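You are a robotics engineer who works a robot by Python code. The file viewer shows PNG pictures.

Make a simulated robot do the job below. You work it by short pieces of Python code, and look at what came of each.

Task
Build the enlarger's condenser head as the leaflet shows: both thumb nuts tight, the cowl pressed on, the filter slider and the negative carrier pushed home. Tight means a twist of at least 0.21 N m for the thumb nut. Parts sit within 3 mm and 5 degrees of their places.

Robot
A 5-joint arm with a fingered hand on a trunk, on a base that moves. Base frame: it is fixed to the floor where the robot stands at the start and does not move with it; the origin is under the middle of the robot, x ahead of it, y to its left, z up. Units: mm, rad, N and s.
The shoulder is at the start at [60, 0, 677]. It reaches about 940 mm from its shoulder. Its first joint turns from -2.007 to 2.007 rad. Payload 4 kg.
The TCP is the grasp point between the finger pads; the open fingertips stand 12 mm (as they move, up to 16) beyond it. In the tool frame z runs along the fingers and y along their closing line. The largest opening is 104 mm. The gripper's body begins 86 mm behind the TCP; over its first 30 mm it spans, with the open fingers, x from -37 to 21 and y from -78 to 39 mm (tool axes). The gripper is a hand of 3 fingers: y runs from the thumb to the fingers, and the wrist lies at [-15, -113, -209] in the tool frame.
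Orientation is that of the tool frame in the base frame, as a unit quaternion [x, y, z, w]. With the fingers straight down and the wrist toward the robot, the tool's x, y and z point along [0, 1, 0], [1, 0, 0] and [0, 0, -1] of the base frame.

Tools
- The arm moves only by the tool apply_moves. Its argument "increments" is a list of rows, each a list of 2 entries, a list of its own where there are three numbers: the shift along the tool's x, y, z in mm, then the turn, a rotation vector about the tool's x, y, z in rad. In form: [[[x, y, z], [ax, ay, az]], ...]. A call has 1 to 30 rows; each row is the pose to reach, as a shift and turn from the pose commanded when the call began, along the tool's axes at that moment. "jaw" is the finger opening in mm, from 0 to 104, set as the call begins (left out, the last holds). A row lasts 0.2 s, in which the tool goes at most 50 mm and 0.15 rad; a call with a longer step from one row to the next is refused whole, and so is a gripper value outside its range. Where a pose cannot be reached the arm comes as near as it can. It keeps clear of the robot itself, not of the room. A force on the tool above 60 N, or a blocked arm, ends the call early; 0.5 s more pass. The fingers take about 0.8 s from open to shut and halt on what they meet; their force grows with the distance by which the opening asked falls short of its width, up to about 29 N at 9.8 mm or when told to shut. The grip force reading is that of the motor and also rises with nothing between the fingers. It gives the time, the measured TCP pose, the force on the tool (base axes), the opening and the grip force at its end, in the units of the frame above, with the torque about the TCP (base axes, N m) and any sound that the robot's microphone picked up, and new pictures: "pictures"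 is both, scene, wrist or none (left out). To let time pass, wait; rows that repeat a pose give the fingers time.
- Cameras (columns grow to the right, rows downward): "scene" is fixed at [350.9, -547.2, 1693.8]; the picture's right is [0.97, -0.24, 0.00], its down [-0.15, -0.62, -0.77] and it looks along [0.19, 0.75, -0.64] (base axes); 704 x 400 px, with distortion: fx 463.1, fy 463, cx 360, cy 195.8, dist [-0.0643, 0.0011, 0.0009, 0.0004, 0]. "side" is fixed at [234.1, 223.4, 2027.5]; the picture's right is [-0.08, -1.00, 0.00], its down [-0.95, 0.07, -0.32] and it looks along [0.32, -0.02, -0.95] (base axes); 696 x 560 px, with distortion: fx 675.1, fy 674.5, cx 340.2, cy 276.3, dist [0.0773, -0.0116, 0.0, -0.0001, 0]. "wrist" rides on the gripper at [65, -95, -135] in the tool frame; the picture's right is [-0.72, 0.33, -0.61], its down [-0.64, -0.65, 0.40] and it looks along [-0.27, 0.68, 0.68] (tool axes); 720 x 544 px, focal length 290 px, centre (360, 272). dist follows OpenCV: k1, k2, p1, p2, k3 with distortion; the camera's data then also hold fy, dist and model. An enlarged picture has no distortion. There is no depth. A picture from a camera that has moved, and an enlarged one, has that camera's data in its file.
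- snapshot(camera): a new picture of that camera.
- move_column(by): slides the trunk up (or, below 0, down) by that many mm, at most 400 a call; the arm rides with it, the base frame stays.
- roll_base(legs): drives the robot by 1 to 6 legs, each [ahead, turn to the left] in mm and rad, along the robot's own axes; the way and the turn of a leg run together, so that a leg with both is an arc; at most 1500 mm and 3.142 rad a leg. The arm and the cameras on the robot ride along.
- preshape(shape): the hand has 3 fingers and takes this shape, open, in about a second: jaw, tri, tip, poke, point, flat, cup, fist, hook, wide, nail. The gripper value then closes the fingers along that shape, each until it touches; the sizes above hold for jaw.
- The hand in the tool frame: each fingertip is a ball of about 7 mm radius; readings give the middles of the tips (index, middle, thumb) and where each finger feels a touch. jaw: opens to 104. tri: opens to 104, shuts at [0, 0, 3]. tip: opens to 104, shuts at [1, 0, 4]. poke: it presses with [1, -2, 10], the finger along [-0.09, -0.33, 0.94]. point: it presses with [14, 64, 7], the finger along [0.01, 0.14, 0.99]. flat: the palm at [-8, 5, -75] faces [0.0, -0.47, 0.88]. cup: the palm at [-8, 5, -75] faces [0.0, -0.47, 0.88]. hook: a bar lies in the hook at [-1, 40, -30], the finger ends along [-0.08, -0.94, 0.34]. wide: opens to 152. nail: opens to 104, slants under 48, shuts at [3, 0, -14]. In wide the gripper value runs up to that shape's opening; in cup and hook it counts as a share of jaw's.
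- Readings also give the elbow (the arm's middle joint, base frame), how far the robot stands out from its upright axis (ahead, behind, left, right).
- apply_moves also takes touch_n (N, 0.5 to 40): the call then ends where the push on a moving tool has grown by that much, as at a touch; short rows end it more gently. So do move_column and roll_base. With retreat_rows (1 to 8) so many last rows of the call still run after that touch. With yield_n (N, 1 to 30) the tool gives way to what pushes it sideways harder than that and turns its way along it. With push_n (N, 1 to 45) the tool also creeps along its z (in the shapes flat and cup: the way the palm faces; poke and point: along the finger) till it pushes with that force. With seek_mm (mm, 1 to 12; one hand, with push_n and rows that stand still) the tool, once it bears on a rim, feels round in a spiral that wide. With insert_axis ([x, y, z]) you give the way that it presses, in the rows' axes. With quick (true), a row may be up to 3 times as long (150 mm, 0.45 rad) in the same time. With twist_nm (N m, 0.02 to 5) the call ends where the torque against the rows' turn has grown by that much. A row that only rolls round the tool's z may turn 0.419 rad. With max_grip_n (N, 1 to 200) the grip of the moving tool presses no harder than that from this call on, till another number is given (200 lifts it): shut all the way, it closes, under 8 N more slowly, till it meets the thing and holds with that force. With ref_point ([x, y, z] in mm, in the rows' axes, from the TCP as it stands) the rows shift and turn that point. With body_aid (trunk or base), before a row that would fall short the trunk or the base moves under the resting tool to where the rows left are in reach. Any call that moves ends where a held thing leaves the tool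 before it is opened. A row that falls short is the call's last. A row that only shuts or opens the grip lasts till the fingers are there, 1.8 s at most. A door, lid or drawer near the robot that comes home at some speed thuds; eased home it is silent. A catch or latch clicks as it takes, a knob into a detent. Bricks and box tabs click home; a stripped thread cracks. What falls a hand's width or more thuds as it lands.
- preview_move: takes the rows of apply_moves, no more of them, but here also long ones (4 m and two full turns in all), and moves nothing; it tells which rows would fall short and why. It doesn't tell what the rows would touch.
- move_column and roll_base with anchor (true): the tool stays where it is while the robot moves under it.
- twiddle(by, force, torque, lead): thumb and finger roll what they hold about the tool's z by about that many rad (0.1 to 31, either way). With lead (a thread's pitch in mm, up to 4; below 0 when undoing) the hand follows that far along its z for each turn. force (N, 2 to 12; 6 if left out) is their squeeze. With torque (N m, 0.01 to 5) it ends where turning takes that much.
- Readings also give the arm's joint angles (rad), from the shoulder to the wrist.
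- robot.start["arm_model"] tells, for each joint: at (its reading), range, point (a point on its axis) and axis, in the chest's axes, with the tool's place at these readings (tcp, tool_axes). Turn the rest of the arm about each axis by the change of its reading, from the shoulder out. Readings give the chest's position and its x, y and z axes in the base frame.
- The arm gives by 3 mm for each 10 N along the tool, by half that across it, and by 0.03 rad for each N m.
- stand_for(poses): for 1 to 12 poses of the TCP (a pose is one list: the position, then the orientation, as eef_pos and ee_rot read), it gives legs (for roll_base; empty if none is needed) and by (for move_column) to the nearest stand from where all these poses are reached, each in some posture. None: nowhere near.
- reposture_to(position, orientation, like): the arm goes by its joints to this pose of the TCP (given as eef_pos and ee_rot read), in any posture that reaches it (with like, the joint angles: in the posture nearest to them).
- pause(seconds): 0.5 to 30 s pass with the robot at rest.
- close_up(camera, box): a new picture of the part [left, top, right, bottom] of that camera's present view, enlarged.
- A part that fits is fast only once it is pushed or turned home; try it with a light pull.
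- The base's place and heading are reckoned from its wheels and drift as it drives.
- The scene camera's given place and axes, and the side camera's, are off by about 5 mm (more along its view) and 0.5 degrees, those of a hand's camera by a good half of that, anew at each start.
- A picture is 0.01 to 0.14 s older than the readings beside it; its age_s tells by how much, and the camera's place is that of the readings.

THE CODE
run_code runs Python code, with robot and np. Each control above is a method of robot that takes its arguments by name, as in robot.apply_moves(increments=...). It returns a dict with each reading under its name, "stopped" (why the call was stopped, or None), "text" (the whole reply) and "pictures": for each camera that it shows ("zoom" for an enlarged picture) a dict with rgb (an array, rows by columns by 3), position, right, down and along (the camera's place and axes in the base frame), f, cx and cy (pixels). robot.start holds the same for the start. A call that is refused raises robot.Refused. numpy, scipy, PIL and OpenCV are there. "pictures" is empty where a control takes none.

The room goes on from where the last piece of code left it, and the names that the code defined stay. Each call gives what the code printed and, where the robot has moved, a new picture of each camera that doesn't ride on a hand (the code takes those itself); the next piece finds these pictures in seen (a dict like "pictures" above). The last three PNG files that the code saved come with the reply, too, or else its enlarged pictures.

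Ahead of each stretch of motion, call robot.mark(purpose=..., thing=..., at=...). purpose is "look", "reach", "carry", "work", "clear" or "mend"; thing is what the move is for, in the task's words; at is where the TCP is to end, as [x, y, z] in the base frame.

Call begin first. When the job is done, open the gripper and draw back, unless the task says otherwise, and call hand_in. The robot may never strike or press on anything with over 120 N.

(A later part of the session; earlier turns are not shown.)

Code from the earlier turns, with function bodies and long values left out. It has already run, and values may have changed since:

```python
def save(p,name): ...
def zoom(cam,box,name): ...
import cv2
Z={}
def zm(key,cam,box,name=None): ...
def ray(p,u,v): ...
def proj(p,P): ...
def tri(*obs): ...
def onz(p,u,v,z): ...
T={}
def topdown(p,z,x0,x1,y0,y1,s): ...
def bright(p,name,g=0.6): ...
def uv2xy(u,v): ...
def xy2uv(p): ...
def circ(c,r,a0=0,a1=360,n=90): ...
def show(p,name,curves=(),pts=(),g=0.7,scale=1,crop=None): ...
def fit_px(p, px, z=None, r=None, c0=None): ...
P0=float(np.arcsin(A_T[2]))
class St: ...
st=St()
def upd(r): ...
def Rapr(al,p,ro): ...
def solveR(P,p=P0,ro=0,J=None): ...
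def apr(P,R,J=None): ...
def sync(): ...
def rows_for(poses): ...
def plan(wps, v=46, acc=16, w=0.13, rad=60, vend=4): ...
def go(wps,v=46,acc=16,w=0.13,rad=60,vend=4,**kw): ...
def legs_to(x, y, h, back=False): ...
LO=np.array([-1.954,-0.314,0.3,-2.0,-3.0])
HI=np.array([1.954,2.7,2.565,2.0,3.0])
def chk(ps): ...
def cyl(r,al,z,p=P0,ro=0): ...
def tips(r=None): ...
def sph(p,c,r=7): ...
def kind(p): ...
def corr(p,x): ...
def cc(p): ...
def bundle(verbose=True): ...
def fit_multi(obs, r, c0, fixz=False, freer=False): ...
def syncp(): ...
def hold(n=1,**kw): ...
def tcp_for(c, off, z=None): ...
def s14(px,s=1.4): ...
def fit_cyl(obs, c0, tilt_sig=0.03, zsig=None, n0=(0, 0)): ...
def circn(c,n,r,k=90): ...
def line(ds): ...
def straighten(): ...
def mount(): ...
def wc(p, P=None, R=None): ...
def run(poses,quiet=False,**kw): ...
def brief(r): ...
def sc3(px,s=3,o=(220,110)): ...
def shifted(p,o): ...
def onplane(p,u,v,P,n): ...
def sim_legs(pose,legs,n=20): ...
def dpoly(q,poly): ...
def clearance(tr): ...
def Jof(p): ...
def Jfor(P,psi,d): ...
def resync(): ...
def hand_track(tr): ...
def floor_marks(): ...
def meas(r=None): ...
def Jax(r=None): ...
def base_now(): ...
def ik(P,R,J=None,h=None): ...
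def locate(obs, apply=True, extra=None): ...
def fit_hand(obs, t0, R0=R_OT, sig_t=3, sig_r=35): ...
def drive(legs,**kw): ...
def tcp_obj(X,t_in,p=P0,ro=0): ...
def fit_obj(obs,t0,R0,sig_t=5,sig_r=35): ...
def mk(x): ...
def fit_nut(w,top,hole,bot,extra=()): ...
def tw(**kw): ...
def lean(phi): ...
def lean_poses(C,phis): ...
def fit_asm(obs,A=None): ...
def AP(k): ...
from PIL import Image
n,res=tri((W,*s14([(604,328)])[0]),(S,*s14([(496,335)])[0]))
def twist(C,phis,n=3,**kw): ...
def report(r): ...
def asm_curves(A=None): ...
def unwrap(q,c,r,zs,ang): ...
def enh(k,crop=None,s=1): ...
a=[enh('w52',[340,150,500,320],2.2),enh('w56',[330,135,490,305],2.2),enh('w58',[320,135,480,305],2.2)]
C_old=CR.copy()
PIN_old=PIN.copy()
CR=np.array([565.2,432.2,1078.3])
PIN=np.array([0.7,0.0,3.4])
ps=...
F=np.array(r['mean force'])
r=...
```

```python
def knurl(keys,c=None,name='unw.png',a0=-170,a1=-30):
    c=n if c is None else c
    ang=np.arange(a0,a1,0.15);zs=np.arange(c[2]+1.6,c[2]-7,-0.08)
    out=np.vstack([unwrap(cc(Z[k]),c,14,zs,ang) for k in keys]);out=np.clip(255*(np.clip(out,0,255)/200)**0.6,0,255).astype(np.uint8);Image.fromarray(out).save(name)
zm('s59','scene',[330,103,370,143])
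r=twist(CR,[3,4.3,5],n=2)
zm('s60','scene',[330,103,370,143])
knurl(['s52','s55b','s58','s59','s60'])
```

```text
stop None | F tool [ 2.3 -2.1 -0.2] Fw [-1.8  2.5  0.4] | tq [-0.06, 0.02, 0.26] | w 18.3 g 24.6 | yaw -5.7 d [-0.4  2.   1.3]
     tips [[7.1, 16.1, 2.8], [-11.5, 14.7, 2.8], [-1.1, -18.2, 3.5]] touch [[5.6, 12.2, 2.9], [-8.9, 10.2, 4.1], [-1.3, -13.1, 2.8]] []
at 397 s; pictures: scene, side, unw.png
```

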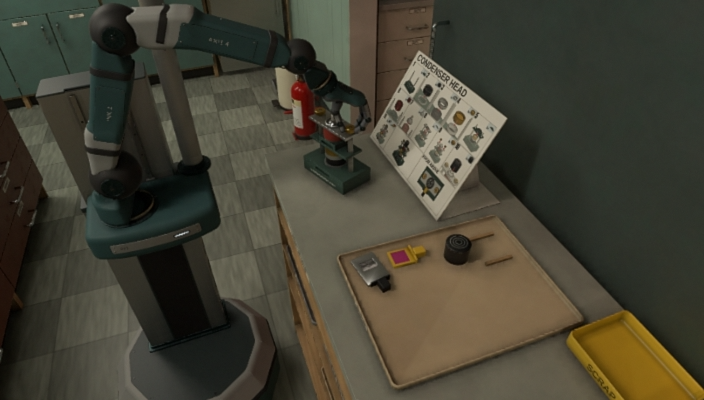

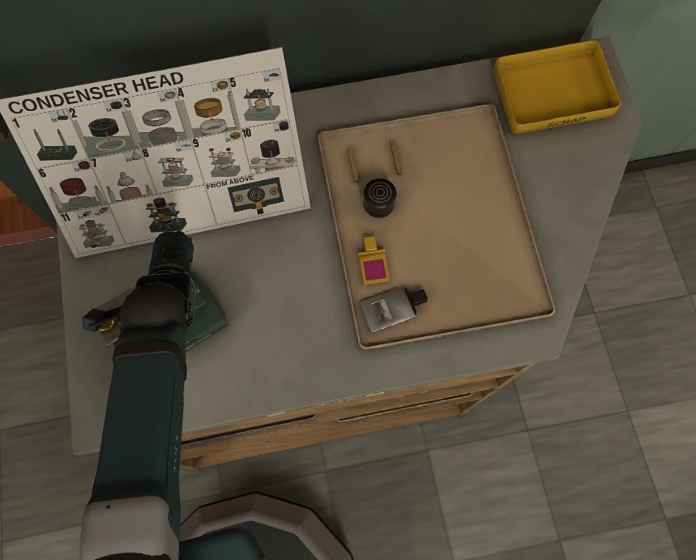

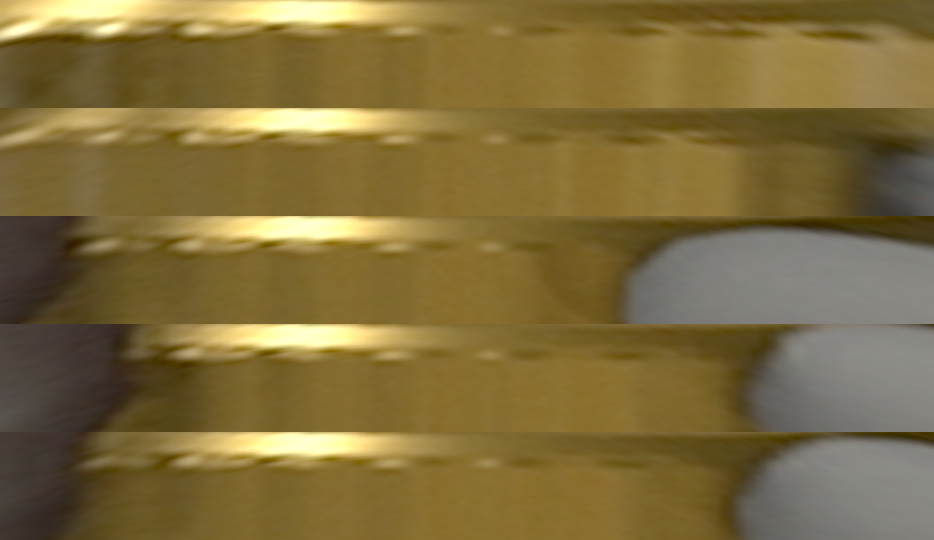

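```python
r=twist(CR,[6,7.2],n=2)
zm('s61','scene',[330,103,370,143])
knurl(['s52','s59','s60','s61'])
```

```text
stop None | F tool [ 2.5  0.2 -0.1] Fw [0.6 2.4 0.4] | tq [-0.05, -0.02, 0.29] | w 18.7 g 25.0 | yaw -8.7 d [-0.6  2.   1.4]
     tips [[7.2, 17.2, 3.8], [-11.5, 14.7, 2.8], [-1.1, -18.2, 3.5]] touch [[5.2, 13.8, 2.9], [-8.6, 10.9, 4.3], [-1.1, -12.3, 2.9]] []
at 398 s; pictures: scene, side, unw.png
```

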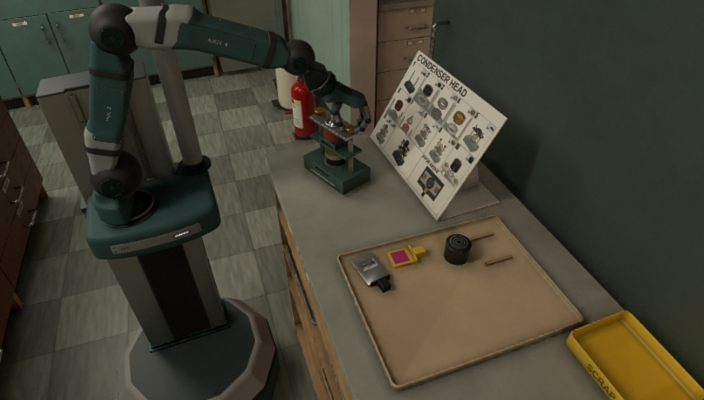

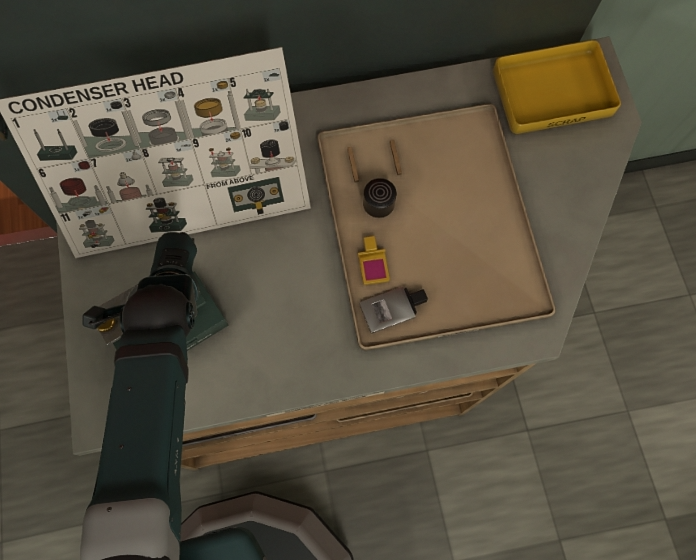

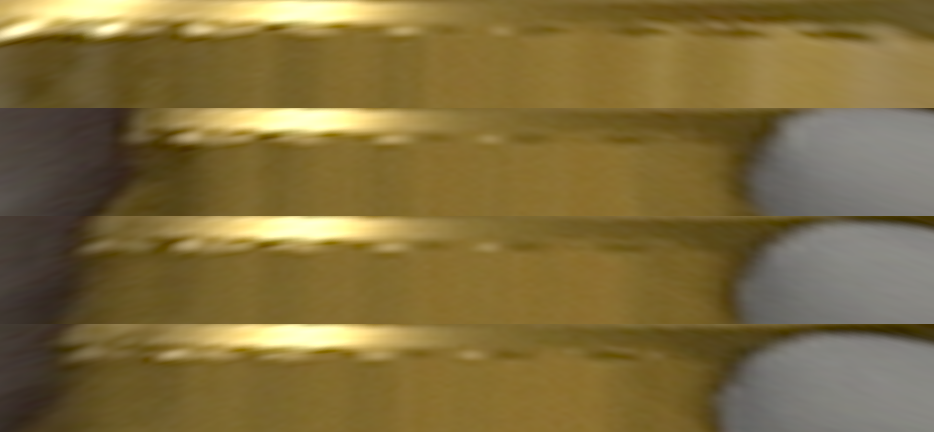

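```python
S=cc(Z['s61']);nl=onz(S,*s14([(80,95)])[0],n[2]);print(nl,AP('postL'))
off=CR[:2]-n[:2]
CL=np.r_[(nl[:2]+AP('postL')[:2]+[-0.6,0])/2+off,1078.3];print(CL)
Pg,Rg=lean_poses(CL,[-8])[0];p8=lean(np.radians(-8));p7=lean(np.radians(7.2))
robot.mark(purpose='clear',thing='thumb nut',at=(st.P+[0,0,40]).tolist())
r=hold(2,jaw=38,quiet=True);report(r)
robot.mark(purpose='reach',thing='thumb nut',at=Pg.tolist())
ps=plan([list(st.P+[0,0,42])+list(p7),list(Pg+[0,0,42])+list(p8),list(Pg+[0,0,12])+list(p8)],46,14,0.13,25,6);chk(ps)
print(np.round([p[0] for p in ps],0))
r=run(ps,quiet=True);report(r)
zm('w62','wrist',[225,255,425,435]);show(wc('w62'),'w62.png',pts=[Pg+Rg@[0.7,1.7,-0.5]],scale=1.4)
```

```text
[ 509.4   539.01 1081.34] [ 510.21  538.41 1079.5 ]
[ 507.63  537.65 1078.3 ]
stop None | F tool [1.1 0.5 0.3] Fw [ 0.7  1.  -0.1] | tq [-0.02, 0.02, -0.02] | w 38.5 g 0.0 | yaw -9.2 d [ 1.7 -0.2  0.7]
     tips [[6.5, 26.5, 3.6], [-11.3, 25.9, 4.4], [-0.5, -27.5, 2.9]] touch None []
n 10 qmin [-1.66  0.06  1.7   0.55 -0.23] qmax [-1.42  0.18  1.86  0.65  0.21] True
[[ 565.  431. 1090.]
 [ 564.  433. 1111.]
 [ 555.  449. 1123.]
 [ 545.  468. 1124.]
 [ 535.  488. 1124.]
 [ 524.  507. 1124.]
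 [ 515.  523. 1123.]
 [ 509.  535. 1114.]
 [ 508.  537. 1099.]
 [ 508.  537. 1094.]]
stop None | F tool [ 0.4  0.6 -0.5] Fw [0.3 0.7 0.4] | tq [0.01, 0.01, 0.01] | w 38.6 g 0.1 | yaw 24.4 d [ 0.9 -0.5  0.6]
     tips [[6.5, 26.5, 3.6], [-11.3, 25.9, 4.4], [-0.5, -27.5, 2.9]] touch None []
at 401 s; pictures: scene, side, w62.png
```

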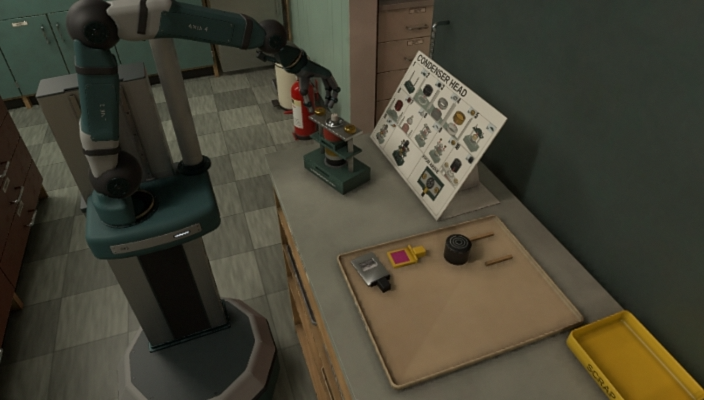

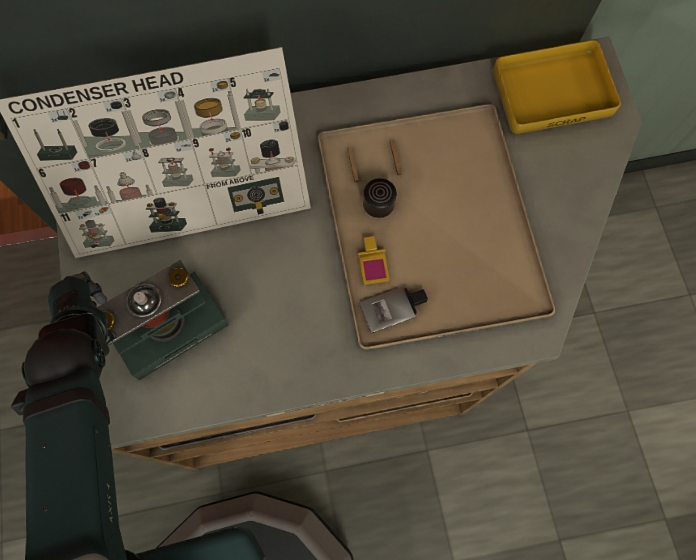

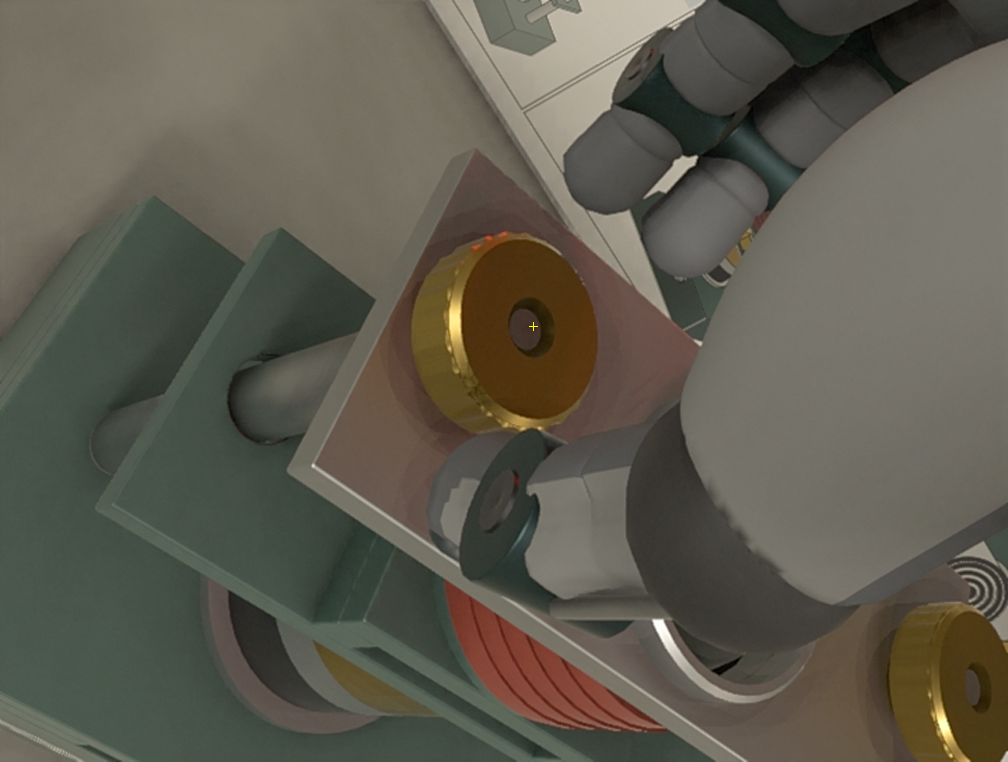

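```python
zm('s62','scene',[303,92,343,132])
ps=[(Pg+[0,0,h],Rg) for h in [9,5,2,0]]
r=run(ps,quiet=True,jaw=33,touch_n=4);report(r)
robot.mark(purpose='work',thing='thumb nut',at=lean_poses(CL,[7])[0][0].tolist())
if not r['stopped']:
    r=twist(CL,[-8],n=3,jaw=0,max_grip_n=25)
    if np.linalg.norm(r['mean force'])<4.5:
        r=twist(CL,[-7,-5,-3,-1,1,3,4.3],n=2)
zm('s63','scene',[303,92,343,132])
nl=np.r_[nl[:2],n[2]];knurl(['s62','s63'],c=nl)
zm('w63','wrist',[225,255,425,435]);show(wc('w63'),'w63.png',pts=[st.P+st.R@[0.7,1.7,-0.5]],scale=1.4)
```

```text
stop None | F tool [ 0.7 -1.1  0. ] Fw [-1.3  0.1 -0.1] | tq [0.0, -0.05, 0.01] | w 32.0 g 0.0 | yaw 24.3 d [ 0.8 -1.1  0.8]
     tips [[6.0, 23.9, 4.0], [-11.6, 23.6, 3.4], [-0.2, -24.4, 3.2]] touch None []
stop None | F tool [-1.3  0.4  0.2] Fw [ 1.  -1.1 -0. ] | tq [-0.03, -0.03, 0.02] | w 18.9 g 25.3 | yaw 24.3 d [ 1.  -1.5  0.6]
     tips [[5.9, 17.3, 3.4], [-11.7, 13.6, 3.3], [-1.3, -17.4, 2.8]] touch [[4.7, 14.0, 3.9], [-8.4, 9.9, 3.0], [-0.5, -13.2, 2.2]] []
stop None | F tool [ 1.1  0.7 -0.2] Fw [0.6 1.1 0.3] | tq [-0.05, -0.01, 0.19] | w 16.7 g 25.1 | yaw 7.2 d [ 0.1  2.6 -0.1]
     tips [[7.1, 17.5, 4.0], [-11.0, 14.6, 3.4], [-1.7, -16.5, 2.3]] touch [[5.2, 13.4, 4.1], [-9.2, 11.2, 4.5], [-1.2, -12.8, 1.7]] []
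at 406 s; pictures: scene, side, unw.png, w63.png
```

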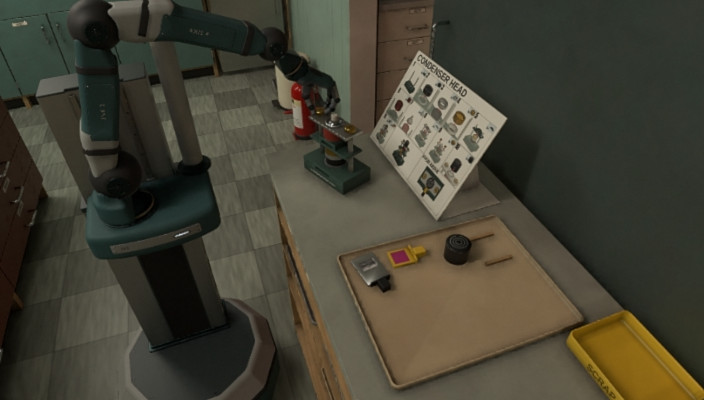

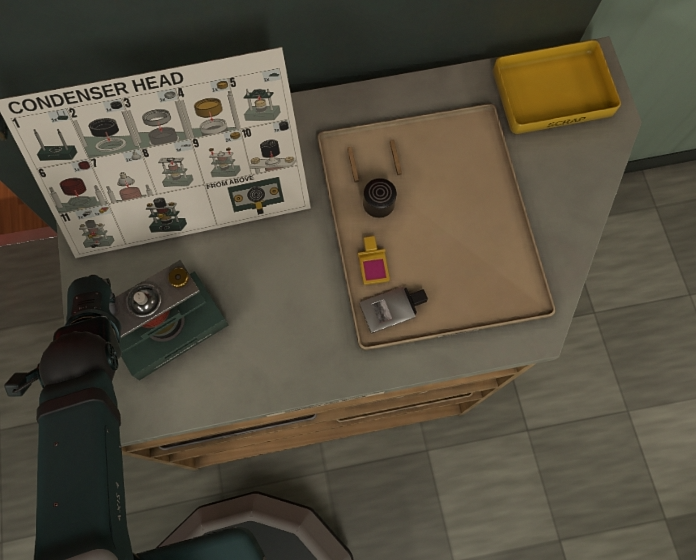

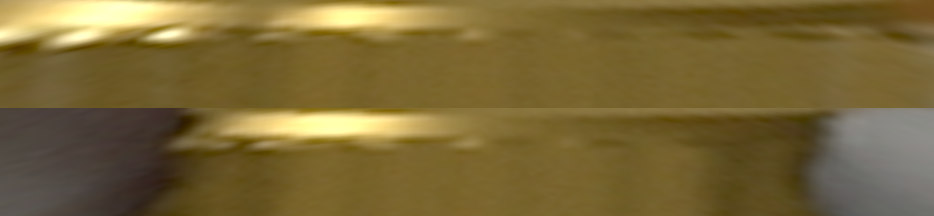

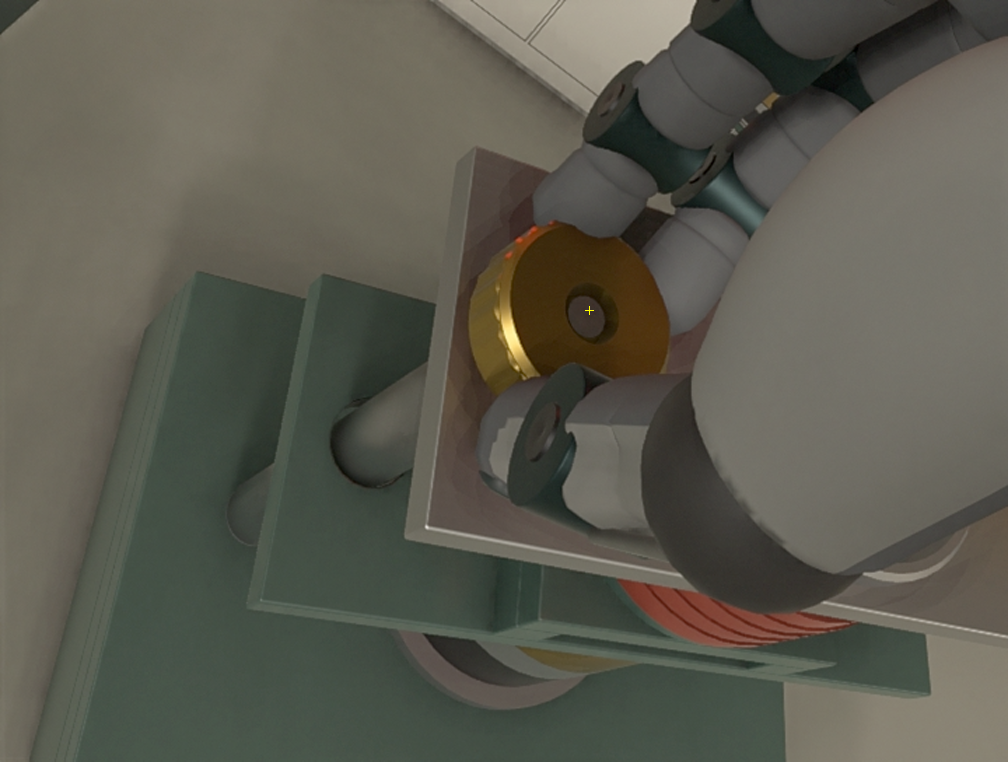

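```python
r=twist(CL,[5.4,7,8],n=2)
zm('s64','scene',[303,92,343,132]);knurl(['s62','s63','s64'],c=nl)
```

```text
stop None | F tool [ 2.8 -0.1 -0.4] Fw [-0.2  2.7  0.8] | tq [-0.06, -0.03, 0.33] | w 17.3 g 24.8 | yaw 1.9 d [ 0.3  3.  -0.2]
     tips [[7.2, 15.5, 4.7], [-11.0, 14.6, 3.4], [-2.7, -17.0, 2.5]] touch [[4.6, 13.7, 3.6], [-10.5, 11.4, 4.2], [-1.4, -12.5, 3.0]] []
at 408 s; pictures: scene, side, unw.png
```

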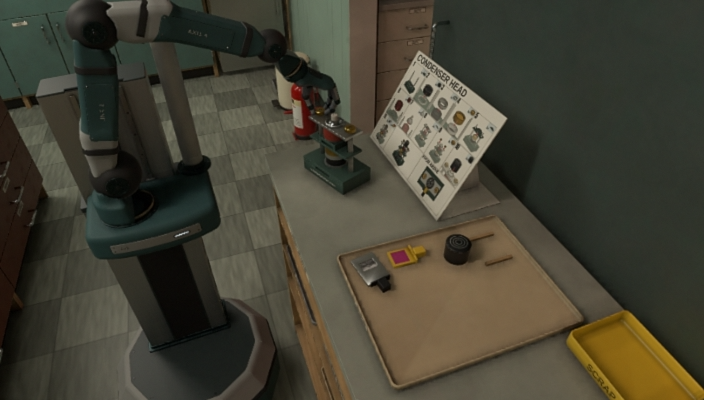

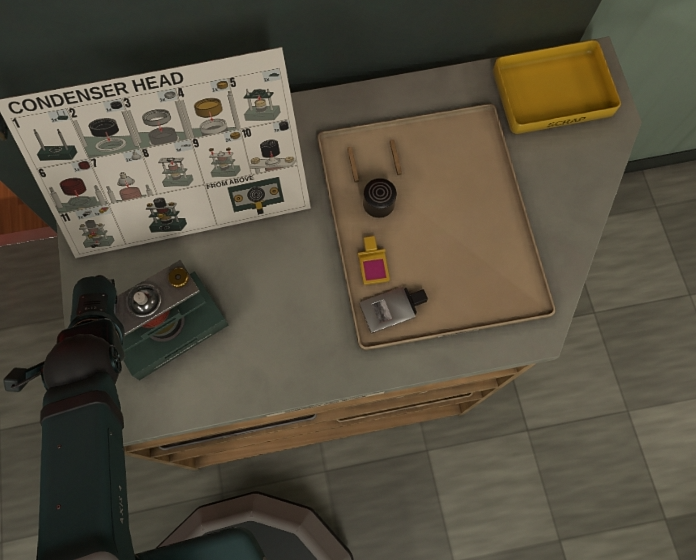

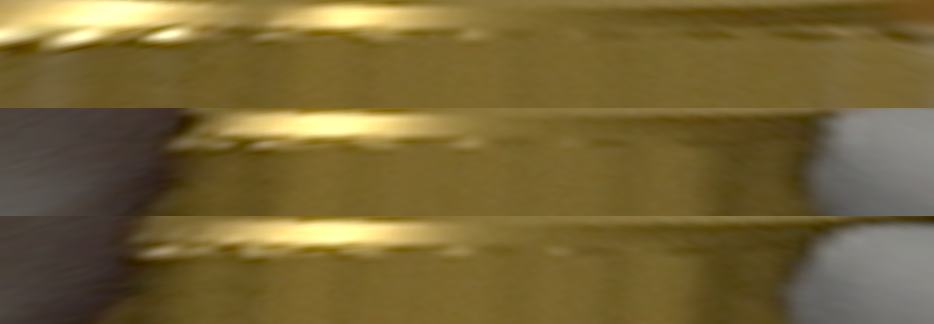

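```python
print(LO,HI)
zm('d_car','side',[352,278,436,346]);zm('d_fil','side',[340,230,410,290]);zm('s_cf','scene',[345,235,435,300])
show(Z['d_car'],'d_car.png',scale=1.4);show(Z['d_fil'],'d_fil.png',scale=1.4);show(Z['s_cf'],'s_cf.png',scale=1.4)
for z in [940,935]:
    G=tcp_for(T['cowl'],(-2.5,-1),z);print(np.linalg.norm((G-Jax())[:2]),ik(G,solveR(G)))
```

```text
[-1.95 -0.31  0.3  -2.   -3.  ] [1.95 2.7  2.56 2.   3.  ]
795.0947339761556 [-1.02  1.15  0.56  0.79  0.  ]
795.0947339761556 [-1.02  1.15  0.57  0.77  0.  ]
at 408 s; pictures: d_car.png, d_fil.png, s_cf.png
```

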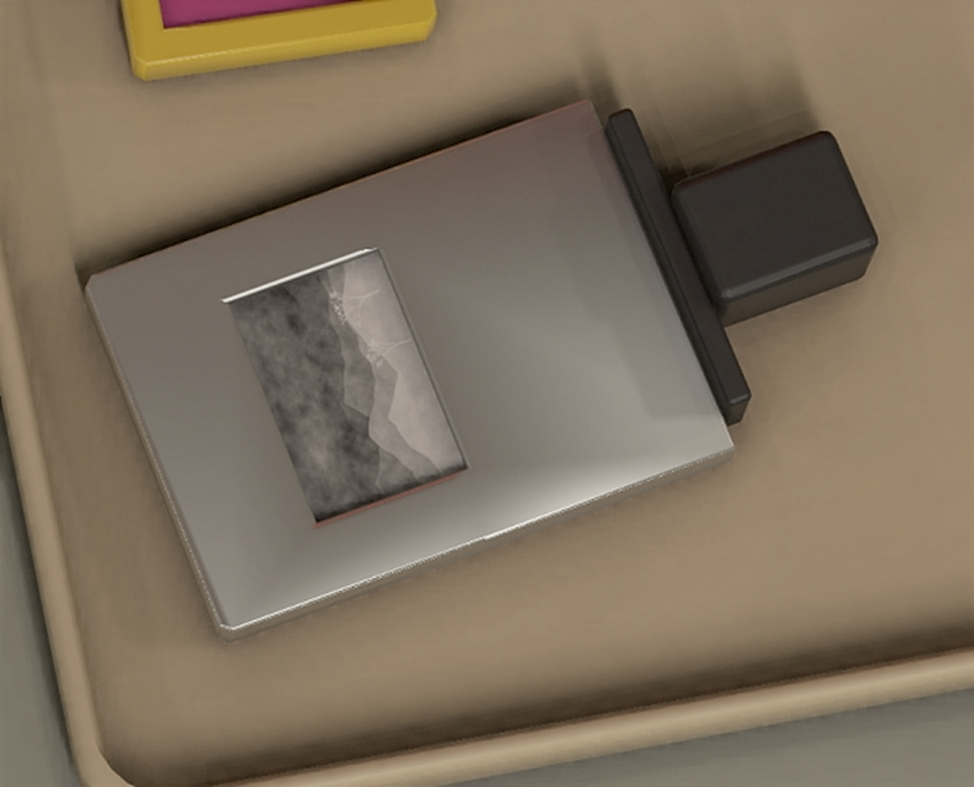

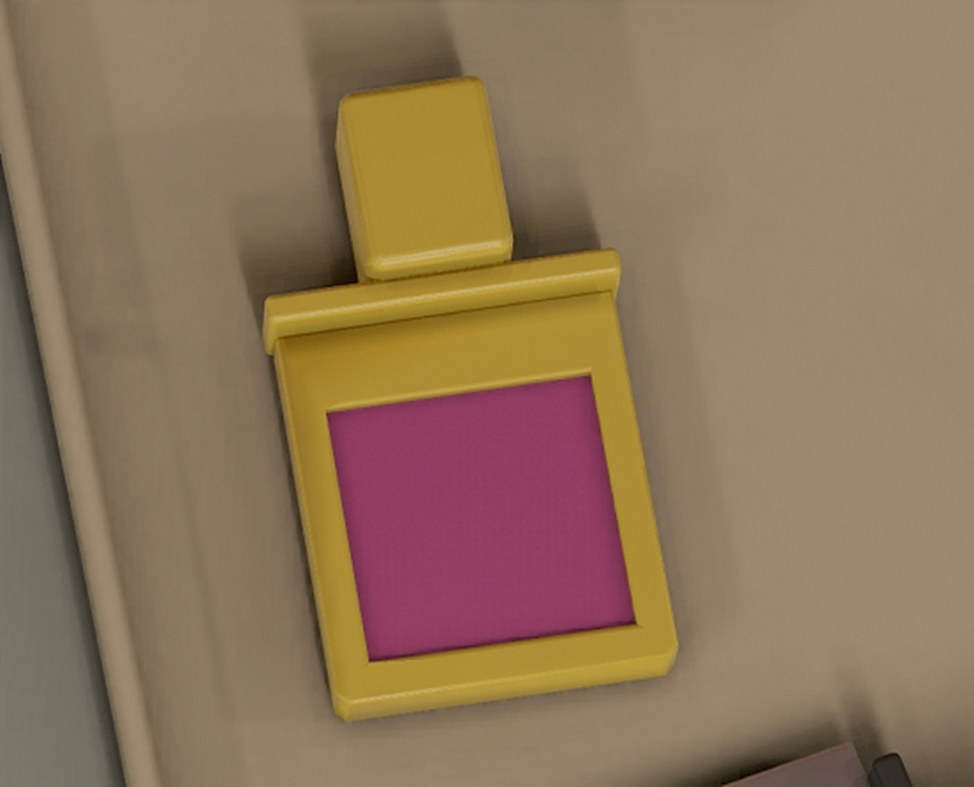

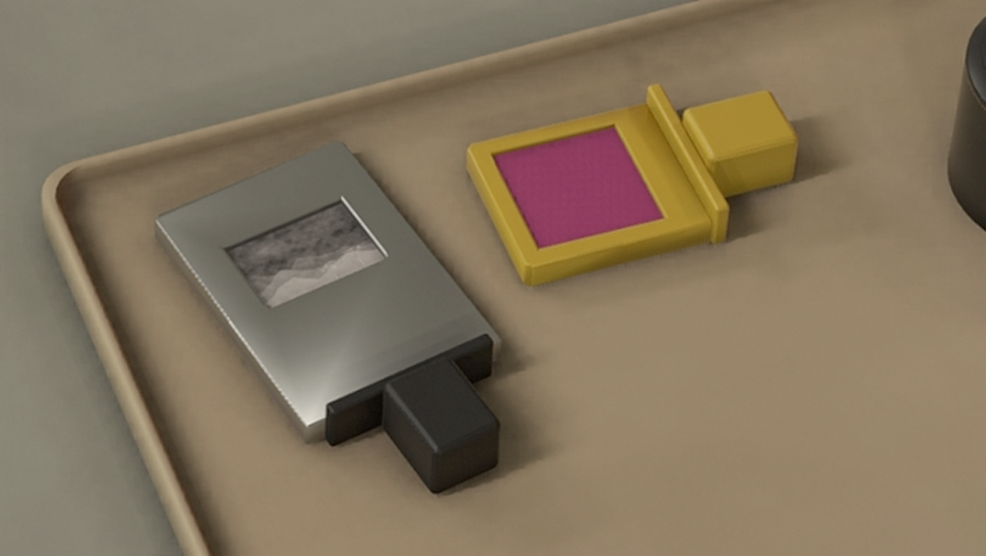

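```python
DC,DF,SC=cc(Z['d_car']),cc(Z['d_fil']),cc(Z['s_cf'])
def t2(a,pa,b,pb): return tri((a,*s14([pa])[0]),(b,*s14([pb])[0]))
car={'tipR':((88,277),(343,141)),'tipL':((222,630),(156,217)),'rootR':((590,99),(499,340)),'rootL':((735,448),(306,428)),'kRR':((830,128),(500,424)),'kRL':((880,240),(433,454)),'kFL':((723,302),(385,381)),'kFR':((671,182),(453,359)),'kbL':((870,276),(436,494)),'fR':((621,111),(489,338)),'fL':((740,398),(329,407))}
fil={'kRL':((338,96),(769,90)),'kRR':((484,75),(799,142)),'kFR':((513,241),(713,164)),'kFL':((365,263),(682,110)),'fL':((266,307),(653,87)),'fR':((619,259),(722,205)),'tipL':((333,702),(467,146)),'tipR':((679,656),(525,271))}
CP={k:t2(DC,a,SC,b) for k,(a,b) in car.items()};FP={k:t2(DF,a,SC,b) for k,(a,b) in fil.items()}
def loc(P,o,psi):
    y=np.array([np.cos(psi),np.sin(psi),0]);x=np.array([np.sin(psi),-np.cos(psi),0]);return np.array([(P-o)@x,(P-o)@y,P[2]-904.5])
o=(CP['rootR'][0]+CP['rootL'][0])/2;d=(CP['tipR'][0]+CP['tipL'][0])/2-o;psi=np.arctan2(d[1],d[0]);print('carrier',o,np.degrees(psi))
for k,(P,e) in CP.items(): print(k,np.round(loc(P,o,psi),1),e)
o=(FP['fR'][0]+FP['fL'][0])/2;d=(FP['tipR'][0]+FP['tipL'][0])/2-o;psi=np.arctan2(d[1],d[0]);print('filter',o,np.degrees(psi))
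for k,(P,e) in FP.items(): print(k,np.round(loc(P,o,psi),1),e)
zm('s_slots','scene',[305,125,365,185]);show(cc(Z['s_slots']),'s_slots.png',scale=2.2,crop=[100,0,600,400])
zm('d_slots','side',[120,300,220,380]);show(cc(Z['d_slots']),'d_slots.png',scale=1.4)
```

```text
carrier [551.35  77.93 911.06] 105.38508694734765
tipR [28.5 80.1  6.8] [0.7, 0.7]
tipL [-28.5  80.4   6.7] [0.9, 0.9]
rootR [28.7  0.2  6.9] [1.1, 1.1]
rootL [-28.7  -0.2   6.2] [1.2, 1.2]
kRR [  9.9 -29.6  16.3] [1.1, 1.1]
kRL [ -9.2 -29.8  16.6] [1.6, 1.6]
kFL [-9.3 -4.7 17.5] [0.5, 0.5]
kFR [10.9 -4.9 14.6] [0.7, 0.7]
kbL [ -9.1 -30.2   0.8] [0.6, 0.6]
fR [23.8 -2.2 12.9] [1.0, 1.0]
fL [-23.4  -2.3  13.4] [1.1, 1.1]
filter [645.37 134.   917.49] -176.03818465573832
kRL [  9.8 -27.7  15.7] [0.6, 0.6]
kRR [-10.1 -27.9  15.3] [0.7, 0.7]
kFR [-10.   -3.5  14.9] [1.1, 1.1]
kFL [10.1 -2.9 15.8] [1.2, 1.2]
fL [23.8 -0.2 12. ] [1.0, 1.0]
fR [-23.8   0.2  14. ] [0.6, 0.6]
tipL [23.1 53.9  6.5] [0.9, 0.9]
tipR [-23.1  54.6   6.3] [1.2, 1.2]
at 408 s; pictures: s_slots.png, d_slots.png
```

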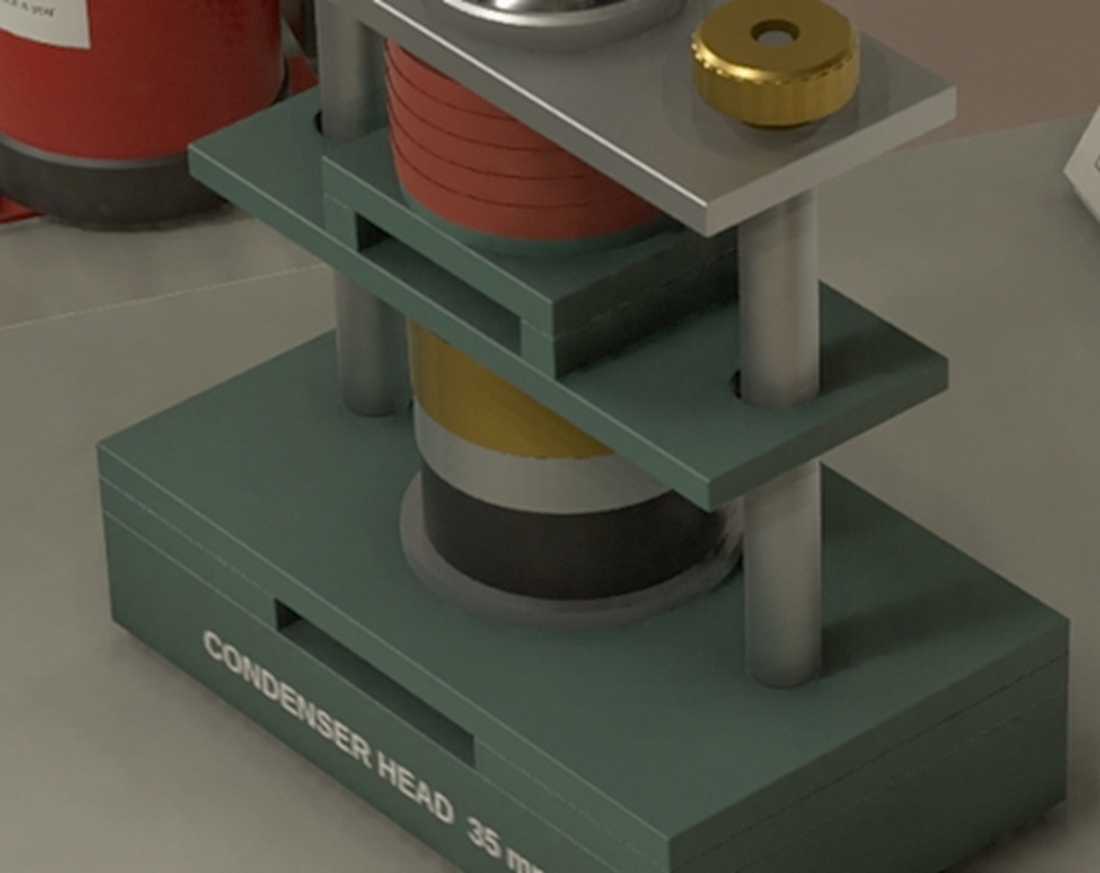

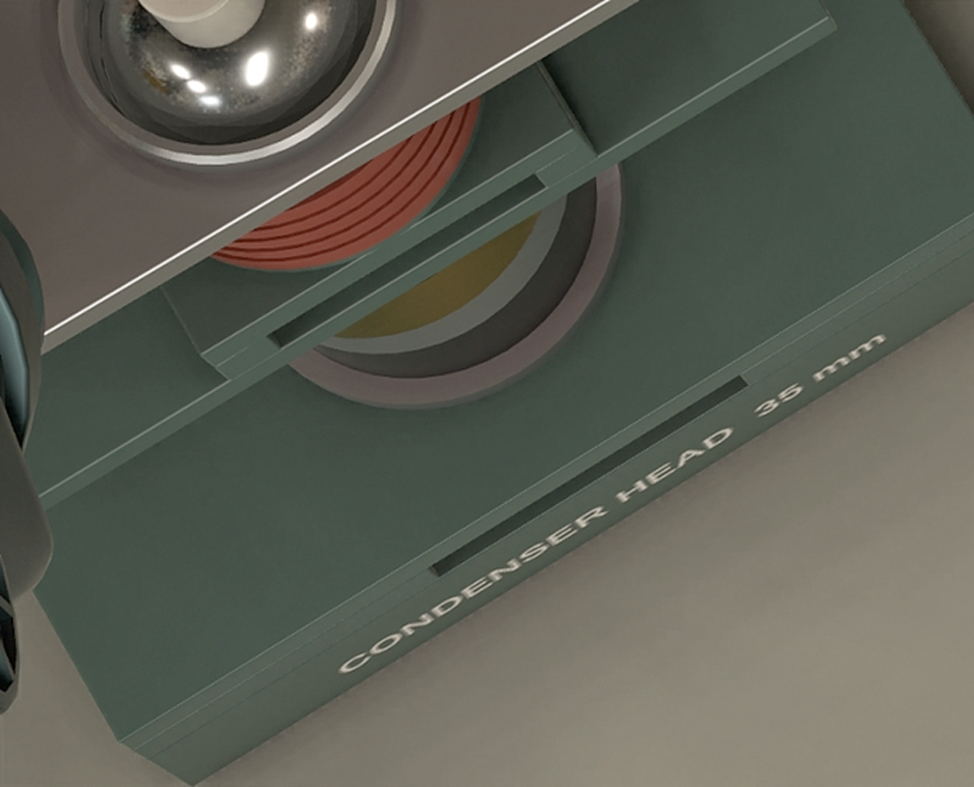

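```python
SS,DS=cc(Z['s_slots']),cc(Z['d_slots'])
def toA(P): return st.A[1].T@(P-st.A[0])
for nm,a,b in [('bTL',(275,596),(429,566)),('bBL',(276,627),(439,577)),('bTR',(473,737),(740,374)),('bBR',(474,768),(749,385)),('gTL',(355,212),(268,335)),('gBL',(356,250),(279,349)),('gTR',(521,317),(536,173)),('gBR',(522,356),(548,187)),('bFL',(98,445),(118,741)),('gFR',(709,481),(829,17))]:
    P,e=tri((SS,*sc3([a],2.2,(100,0))[0]),(DS,*s14([b])[0]));print(nm,np.round(toA(P),1),e)
G=tcp_for(T['cowl'],(-2.5,-1),940)
ps=[(G+[0,0,h],solveR(G+[0,0,h])) for h in [100,50,0]]
print(robot.preview_move(increments=rows_for(ps))['text'])
for h in [0,50,100,150,200]: print(h,ik(G+[0,0,h],solveR(G+[0,0,h])))
zm('d_cowl','side',[350,170,410,225]);zm('s_cowl','scene',[432,222,482,272])
show(cc(Z['d_cowl']),'d_cowl.png',curves=[circ(T['cowl'],29),circ(T['cowl']-[0,0,46],29)]);show(cc(Z['s_cowl']),'s_cowl.png',curves=[circ(T['cowl'],29),circ(T['cowl']-[0,0,46],29)],scale=1.4)
zm('leaf','side',[200,125,320,225]);show(Z['leaf'],'leaf.png',scale=1.4)
```

```text
bTL [-29.3 -50.  938.5] [0.7, 0.7]
bBL [-29.6 -50.2 931.1] [0.6, 0.6]
bTR [ 29.5 -49.6 937.7] [0.8, 0.8]
bBR [ 29.5 -49.8 930.5] [0.8, 0.8]
gTL [ -24.3  -29.5 1018.2] [0.5, 0.5]
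gBL [ -24.8  -29.4 1009.6] [0.5, 0.5]
gTR [  23.   -29.3 1018.3] [0.4, 0.4]
gBR [  23.   -29.4 1009.9] [0.4, 0.4]
bFL [-84.9 -49.7 944.6] [0.6, 0.6]
gFR [  73.7  -28.7 1008.4] [0.4, 0.4]
would fall short: row 1 (row 1: the arm can't take that pose from this posture; short by 356.0 mm and 0.332 rad; another posture of the arm reaches the last pose; with body_aid the robot looks for a place from which the rows are in reach)
fingertips at the last pose, as now bent (base frame): [[764.0, 128.0, 936.0], [756.0, 112.0, 937.0], [729.0, 133.0, 937.0]]
0 [-1.02  1.15  0.56  0.79  0.  ]
50 [-1.02  1.18  0.36  0.96  0.  ]
100 None
150 None
200 None
at 408 s; pictures: scene, side, d_cowl.png, s_cowl.png, leaf.png
```

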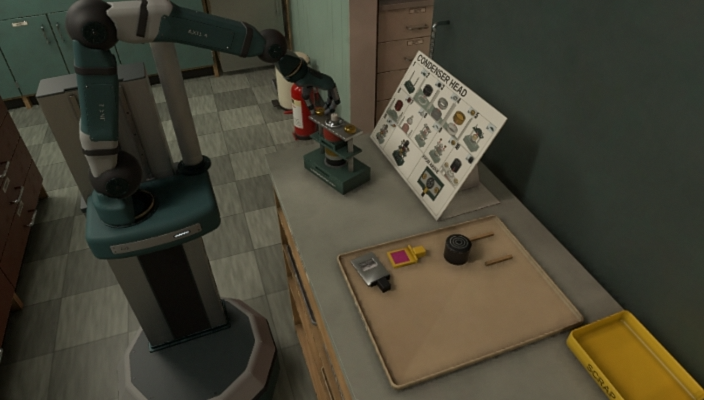

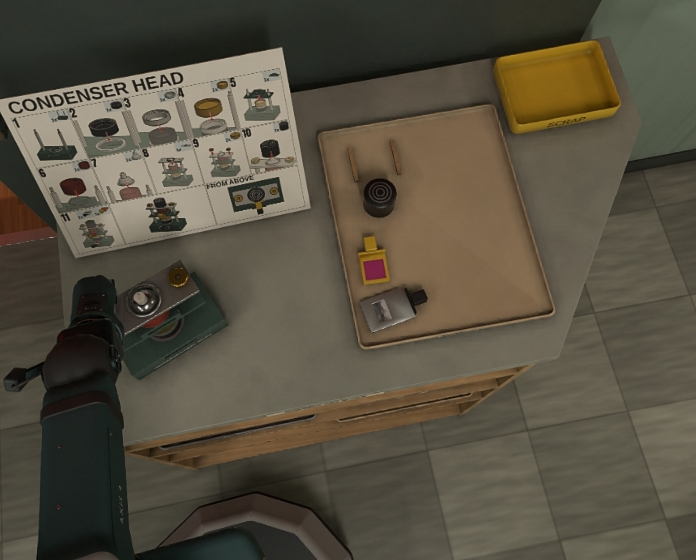

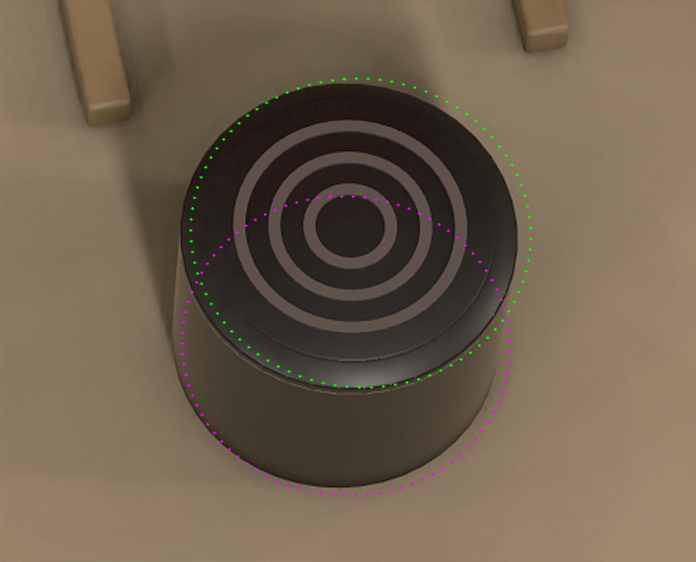

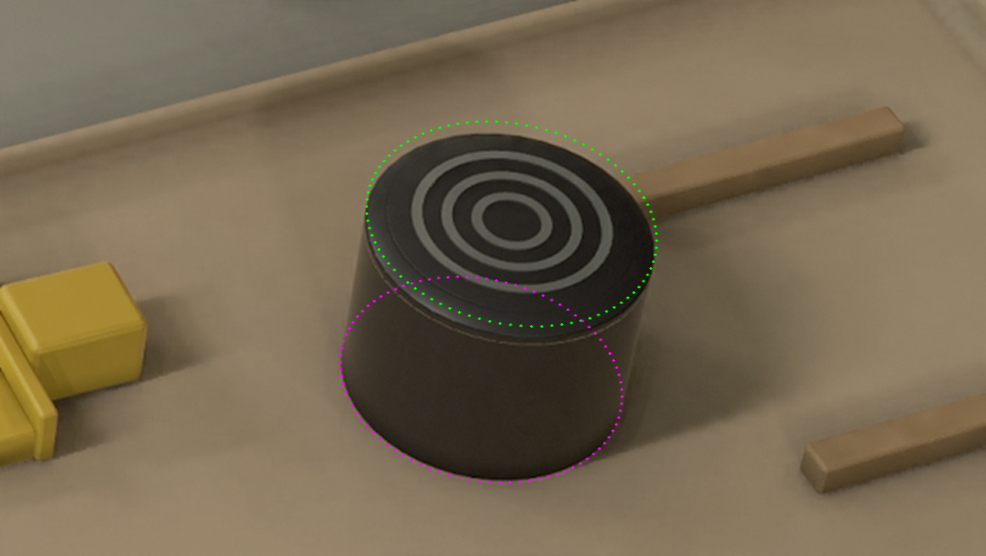

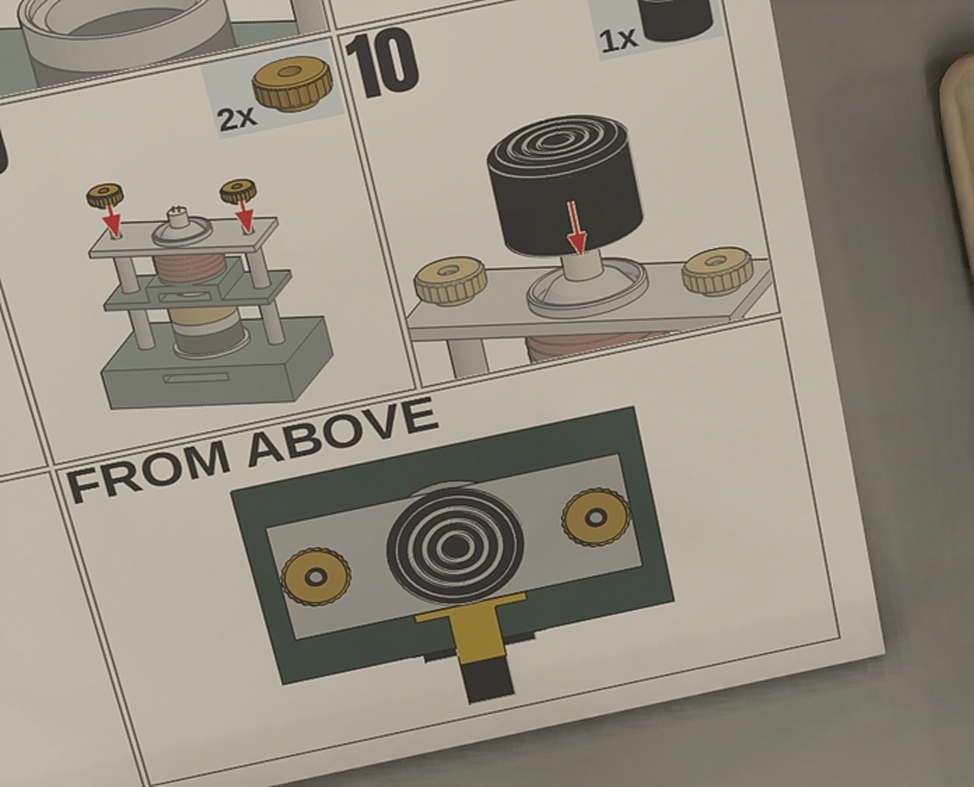

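```python
cw,e=tri((cc(Z['d_cowl']),350,226),(cc(Z['s_cowl']),*s14([(511,221)])[0]));print(cw,e)
show(cc(Z['d_cowl']),'d_cowl.png',curves=[circ(cw-[0,0,3],28.7),circ(np.r_[cw[:2],904.5],28.7)]);show(cc(Z['s_cowl']),'s_cowl.png',curves=[circ(cw-[0,0,3],28.7),circ(np.r_[cw[:2],904.5],28.7)],scale=1.4)
G=tcp_for(cw,(-2.5,-1),936)
p8=lean(np.radians(8))
wps=[list(st.P+[0,0,48])+list(p8),cyl(560,0,1130),cyl(680,-16,1070),list(tcp_for(cw,(-2.5,-12),985))+[P0,0],list(G+[0,0,34])+[P0,0]]
ps=plan(wps,46,16,0.13,40,4);chk(ps);print(np.round([p[0] for p in ps]))
print(robot.preview_move(increments=rows_for(ps+[(G+[0,0,15],solveR(G)),(G,solveR(G))]))['text'])
```

```text
[743.31 111.21 948.92] [0.5, 0.5]
n 16 qmin [-1.63  0.04  0.32  0.54  0.  ] qmax [-1.02  1.21  1.89  0.97  0.23] True
[[ 508.  536. 1092.]
 [ 511.  530. 1117.]
 [ 526.  494. 1130.]
 [ 544.  453. 1130.]
 [ 562.  413. 1128.]
 [ 581.  373. 1120.]
 [ 600.  335. 1107.]
 [ 619.  296. 1095.]
 [ 639.  258. 1083.]
 [ 659.  221. 1068.]
 [ 684.  190. 1048.]
 [ 709.  161. 1026.]
 [ 733.  134. 1005.]
 [ 747.  117.  988.]
 [ 747.  112.  973.]
 [ 745.  113.  970.]]
every row is in reach
fingertips at the last pose, as now bent (base frame): [[765.0, 130.0, 932.0], [758.0, 114.0, 933.0], [730.0, 134.0, 933.0]]
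at 408 s; pictures: scene, side, d_cowl.png, s_cowl.png
```

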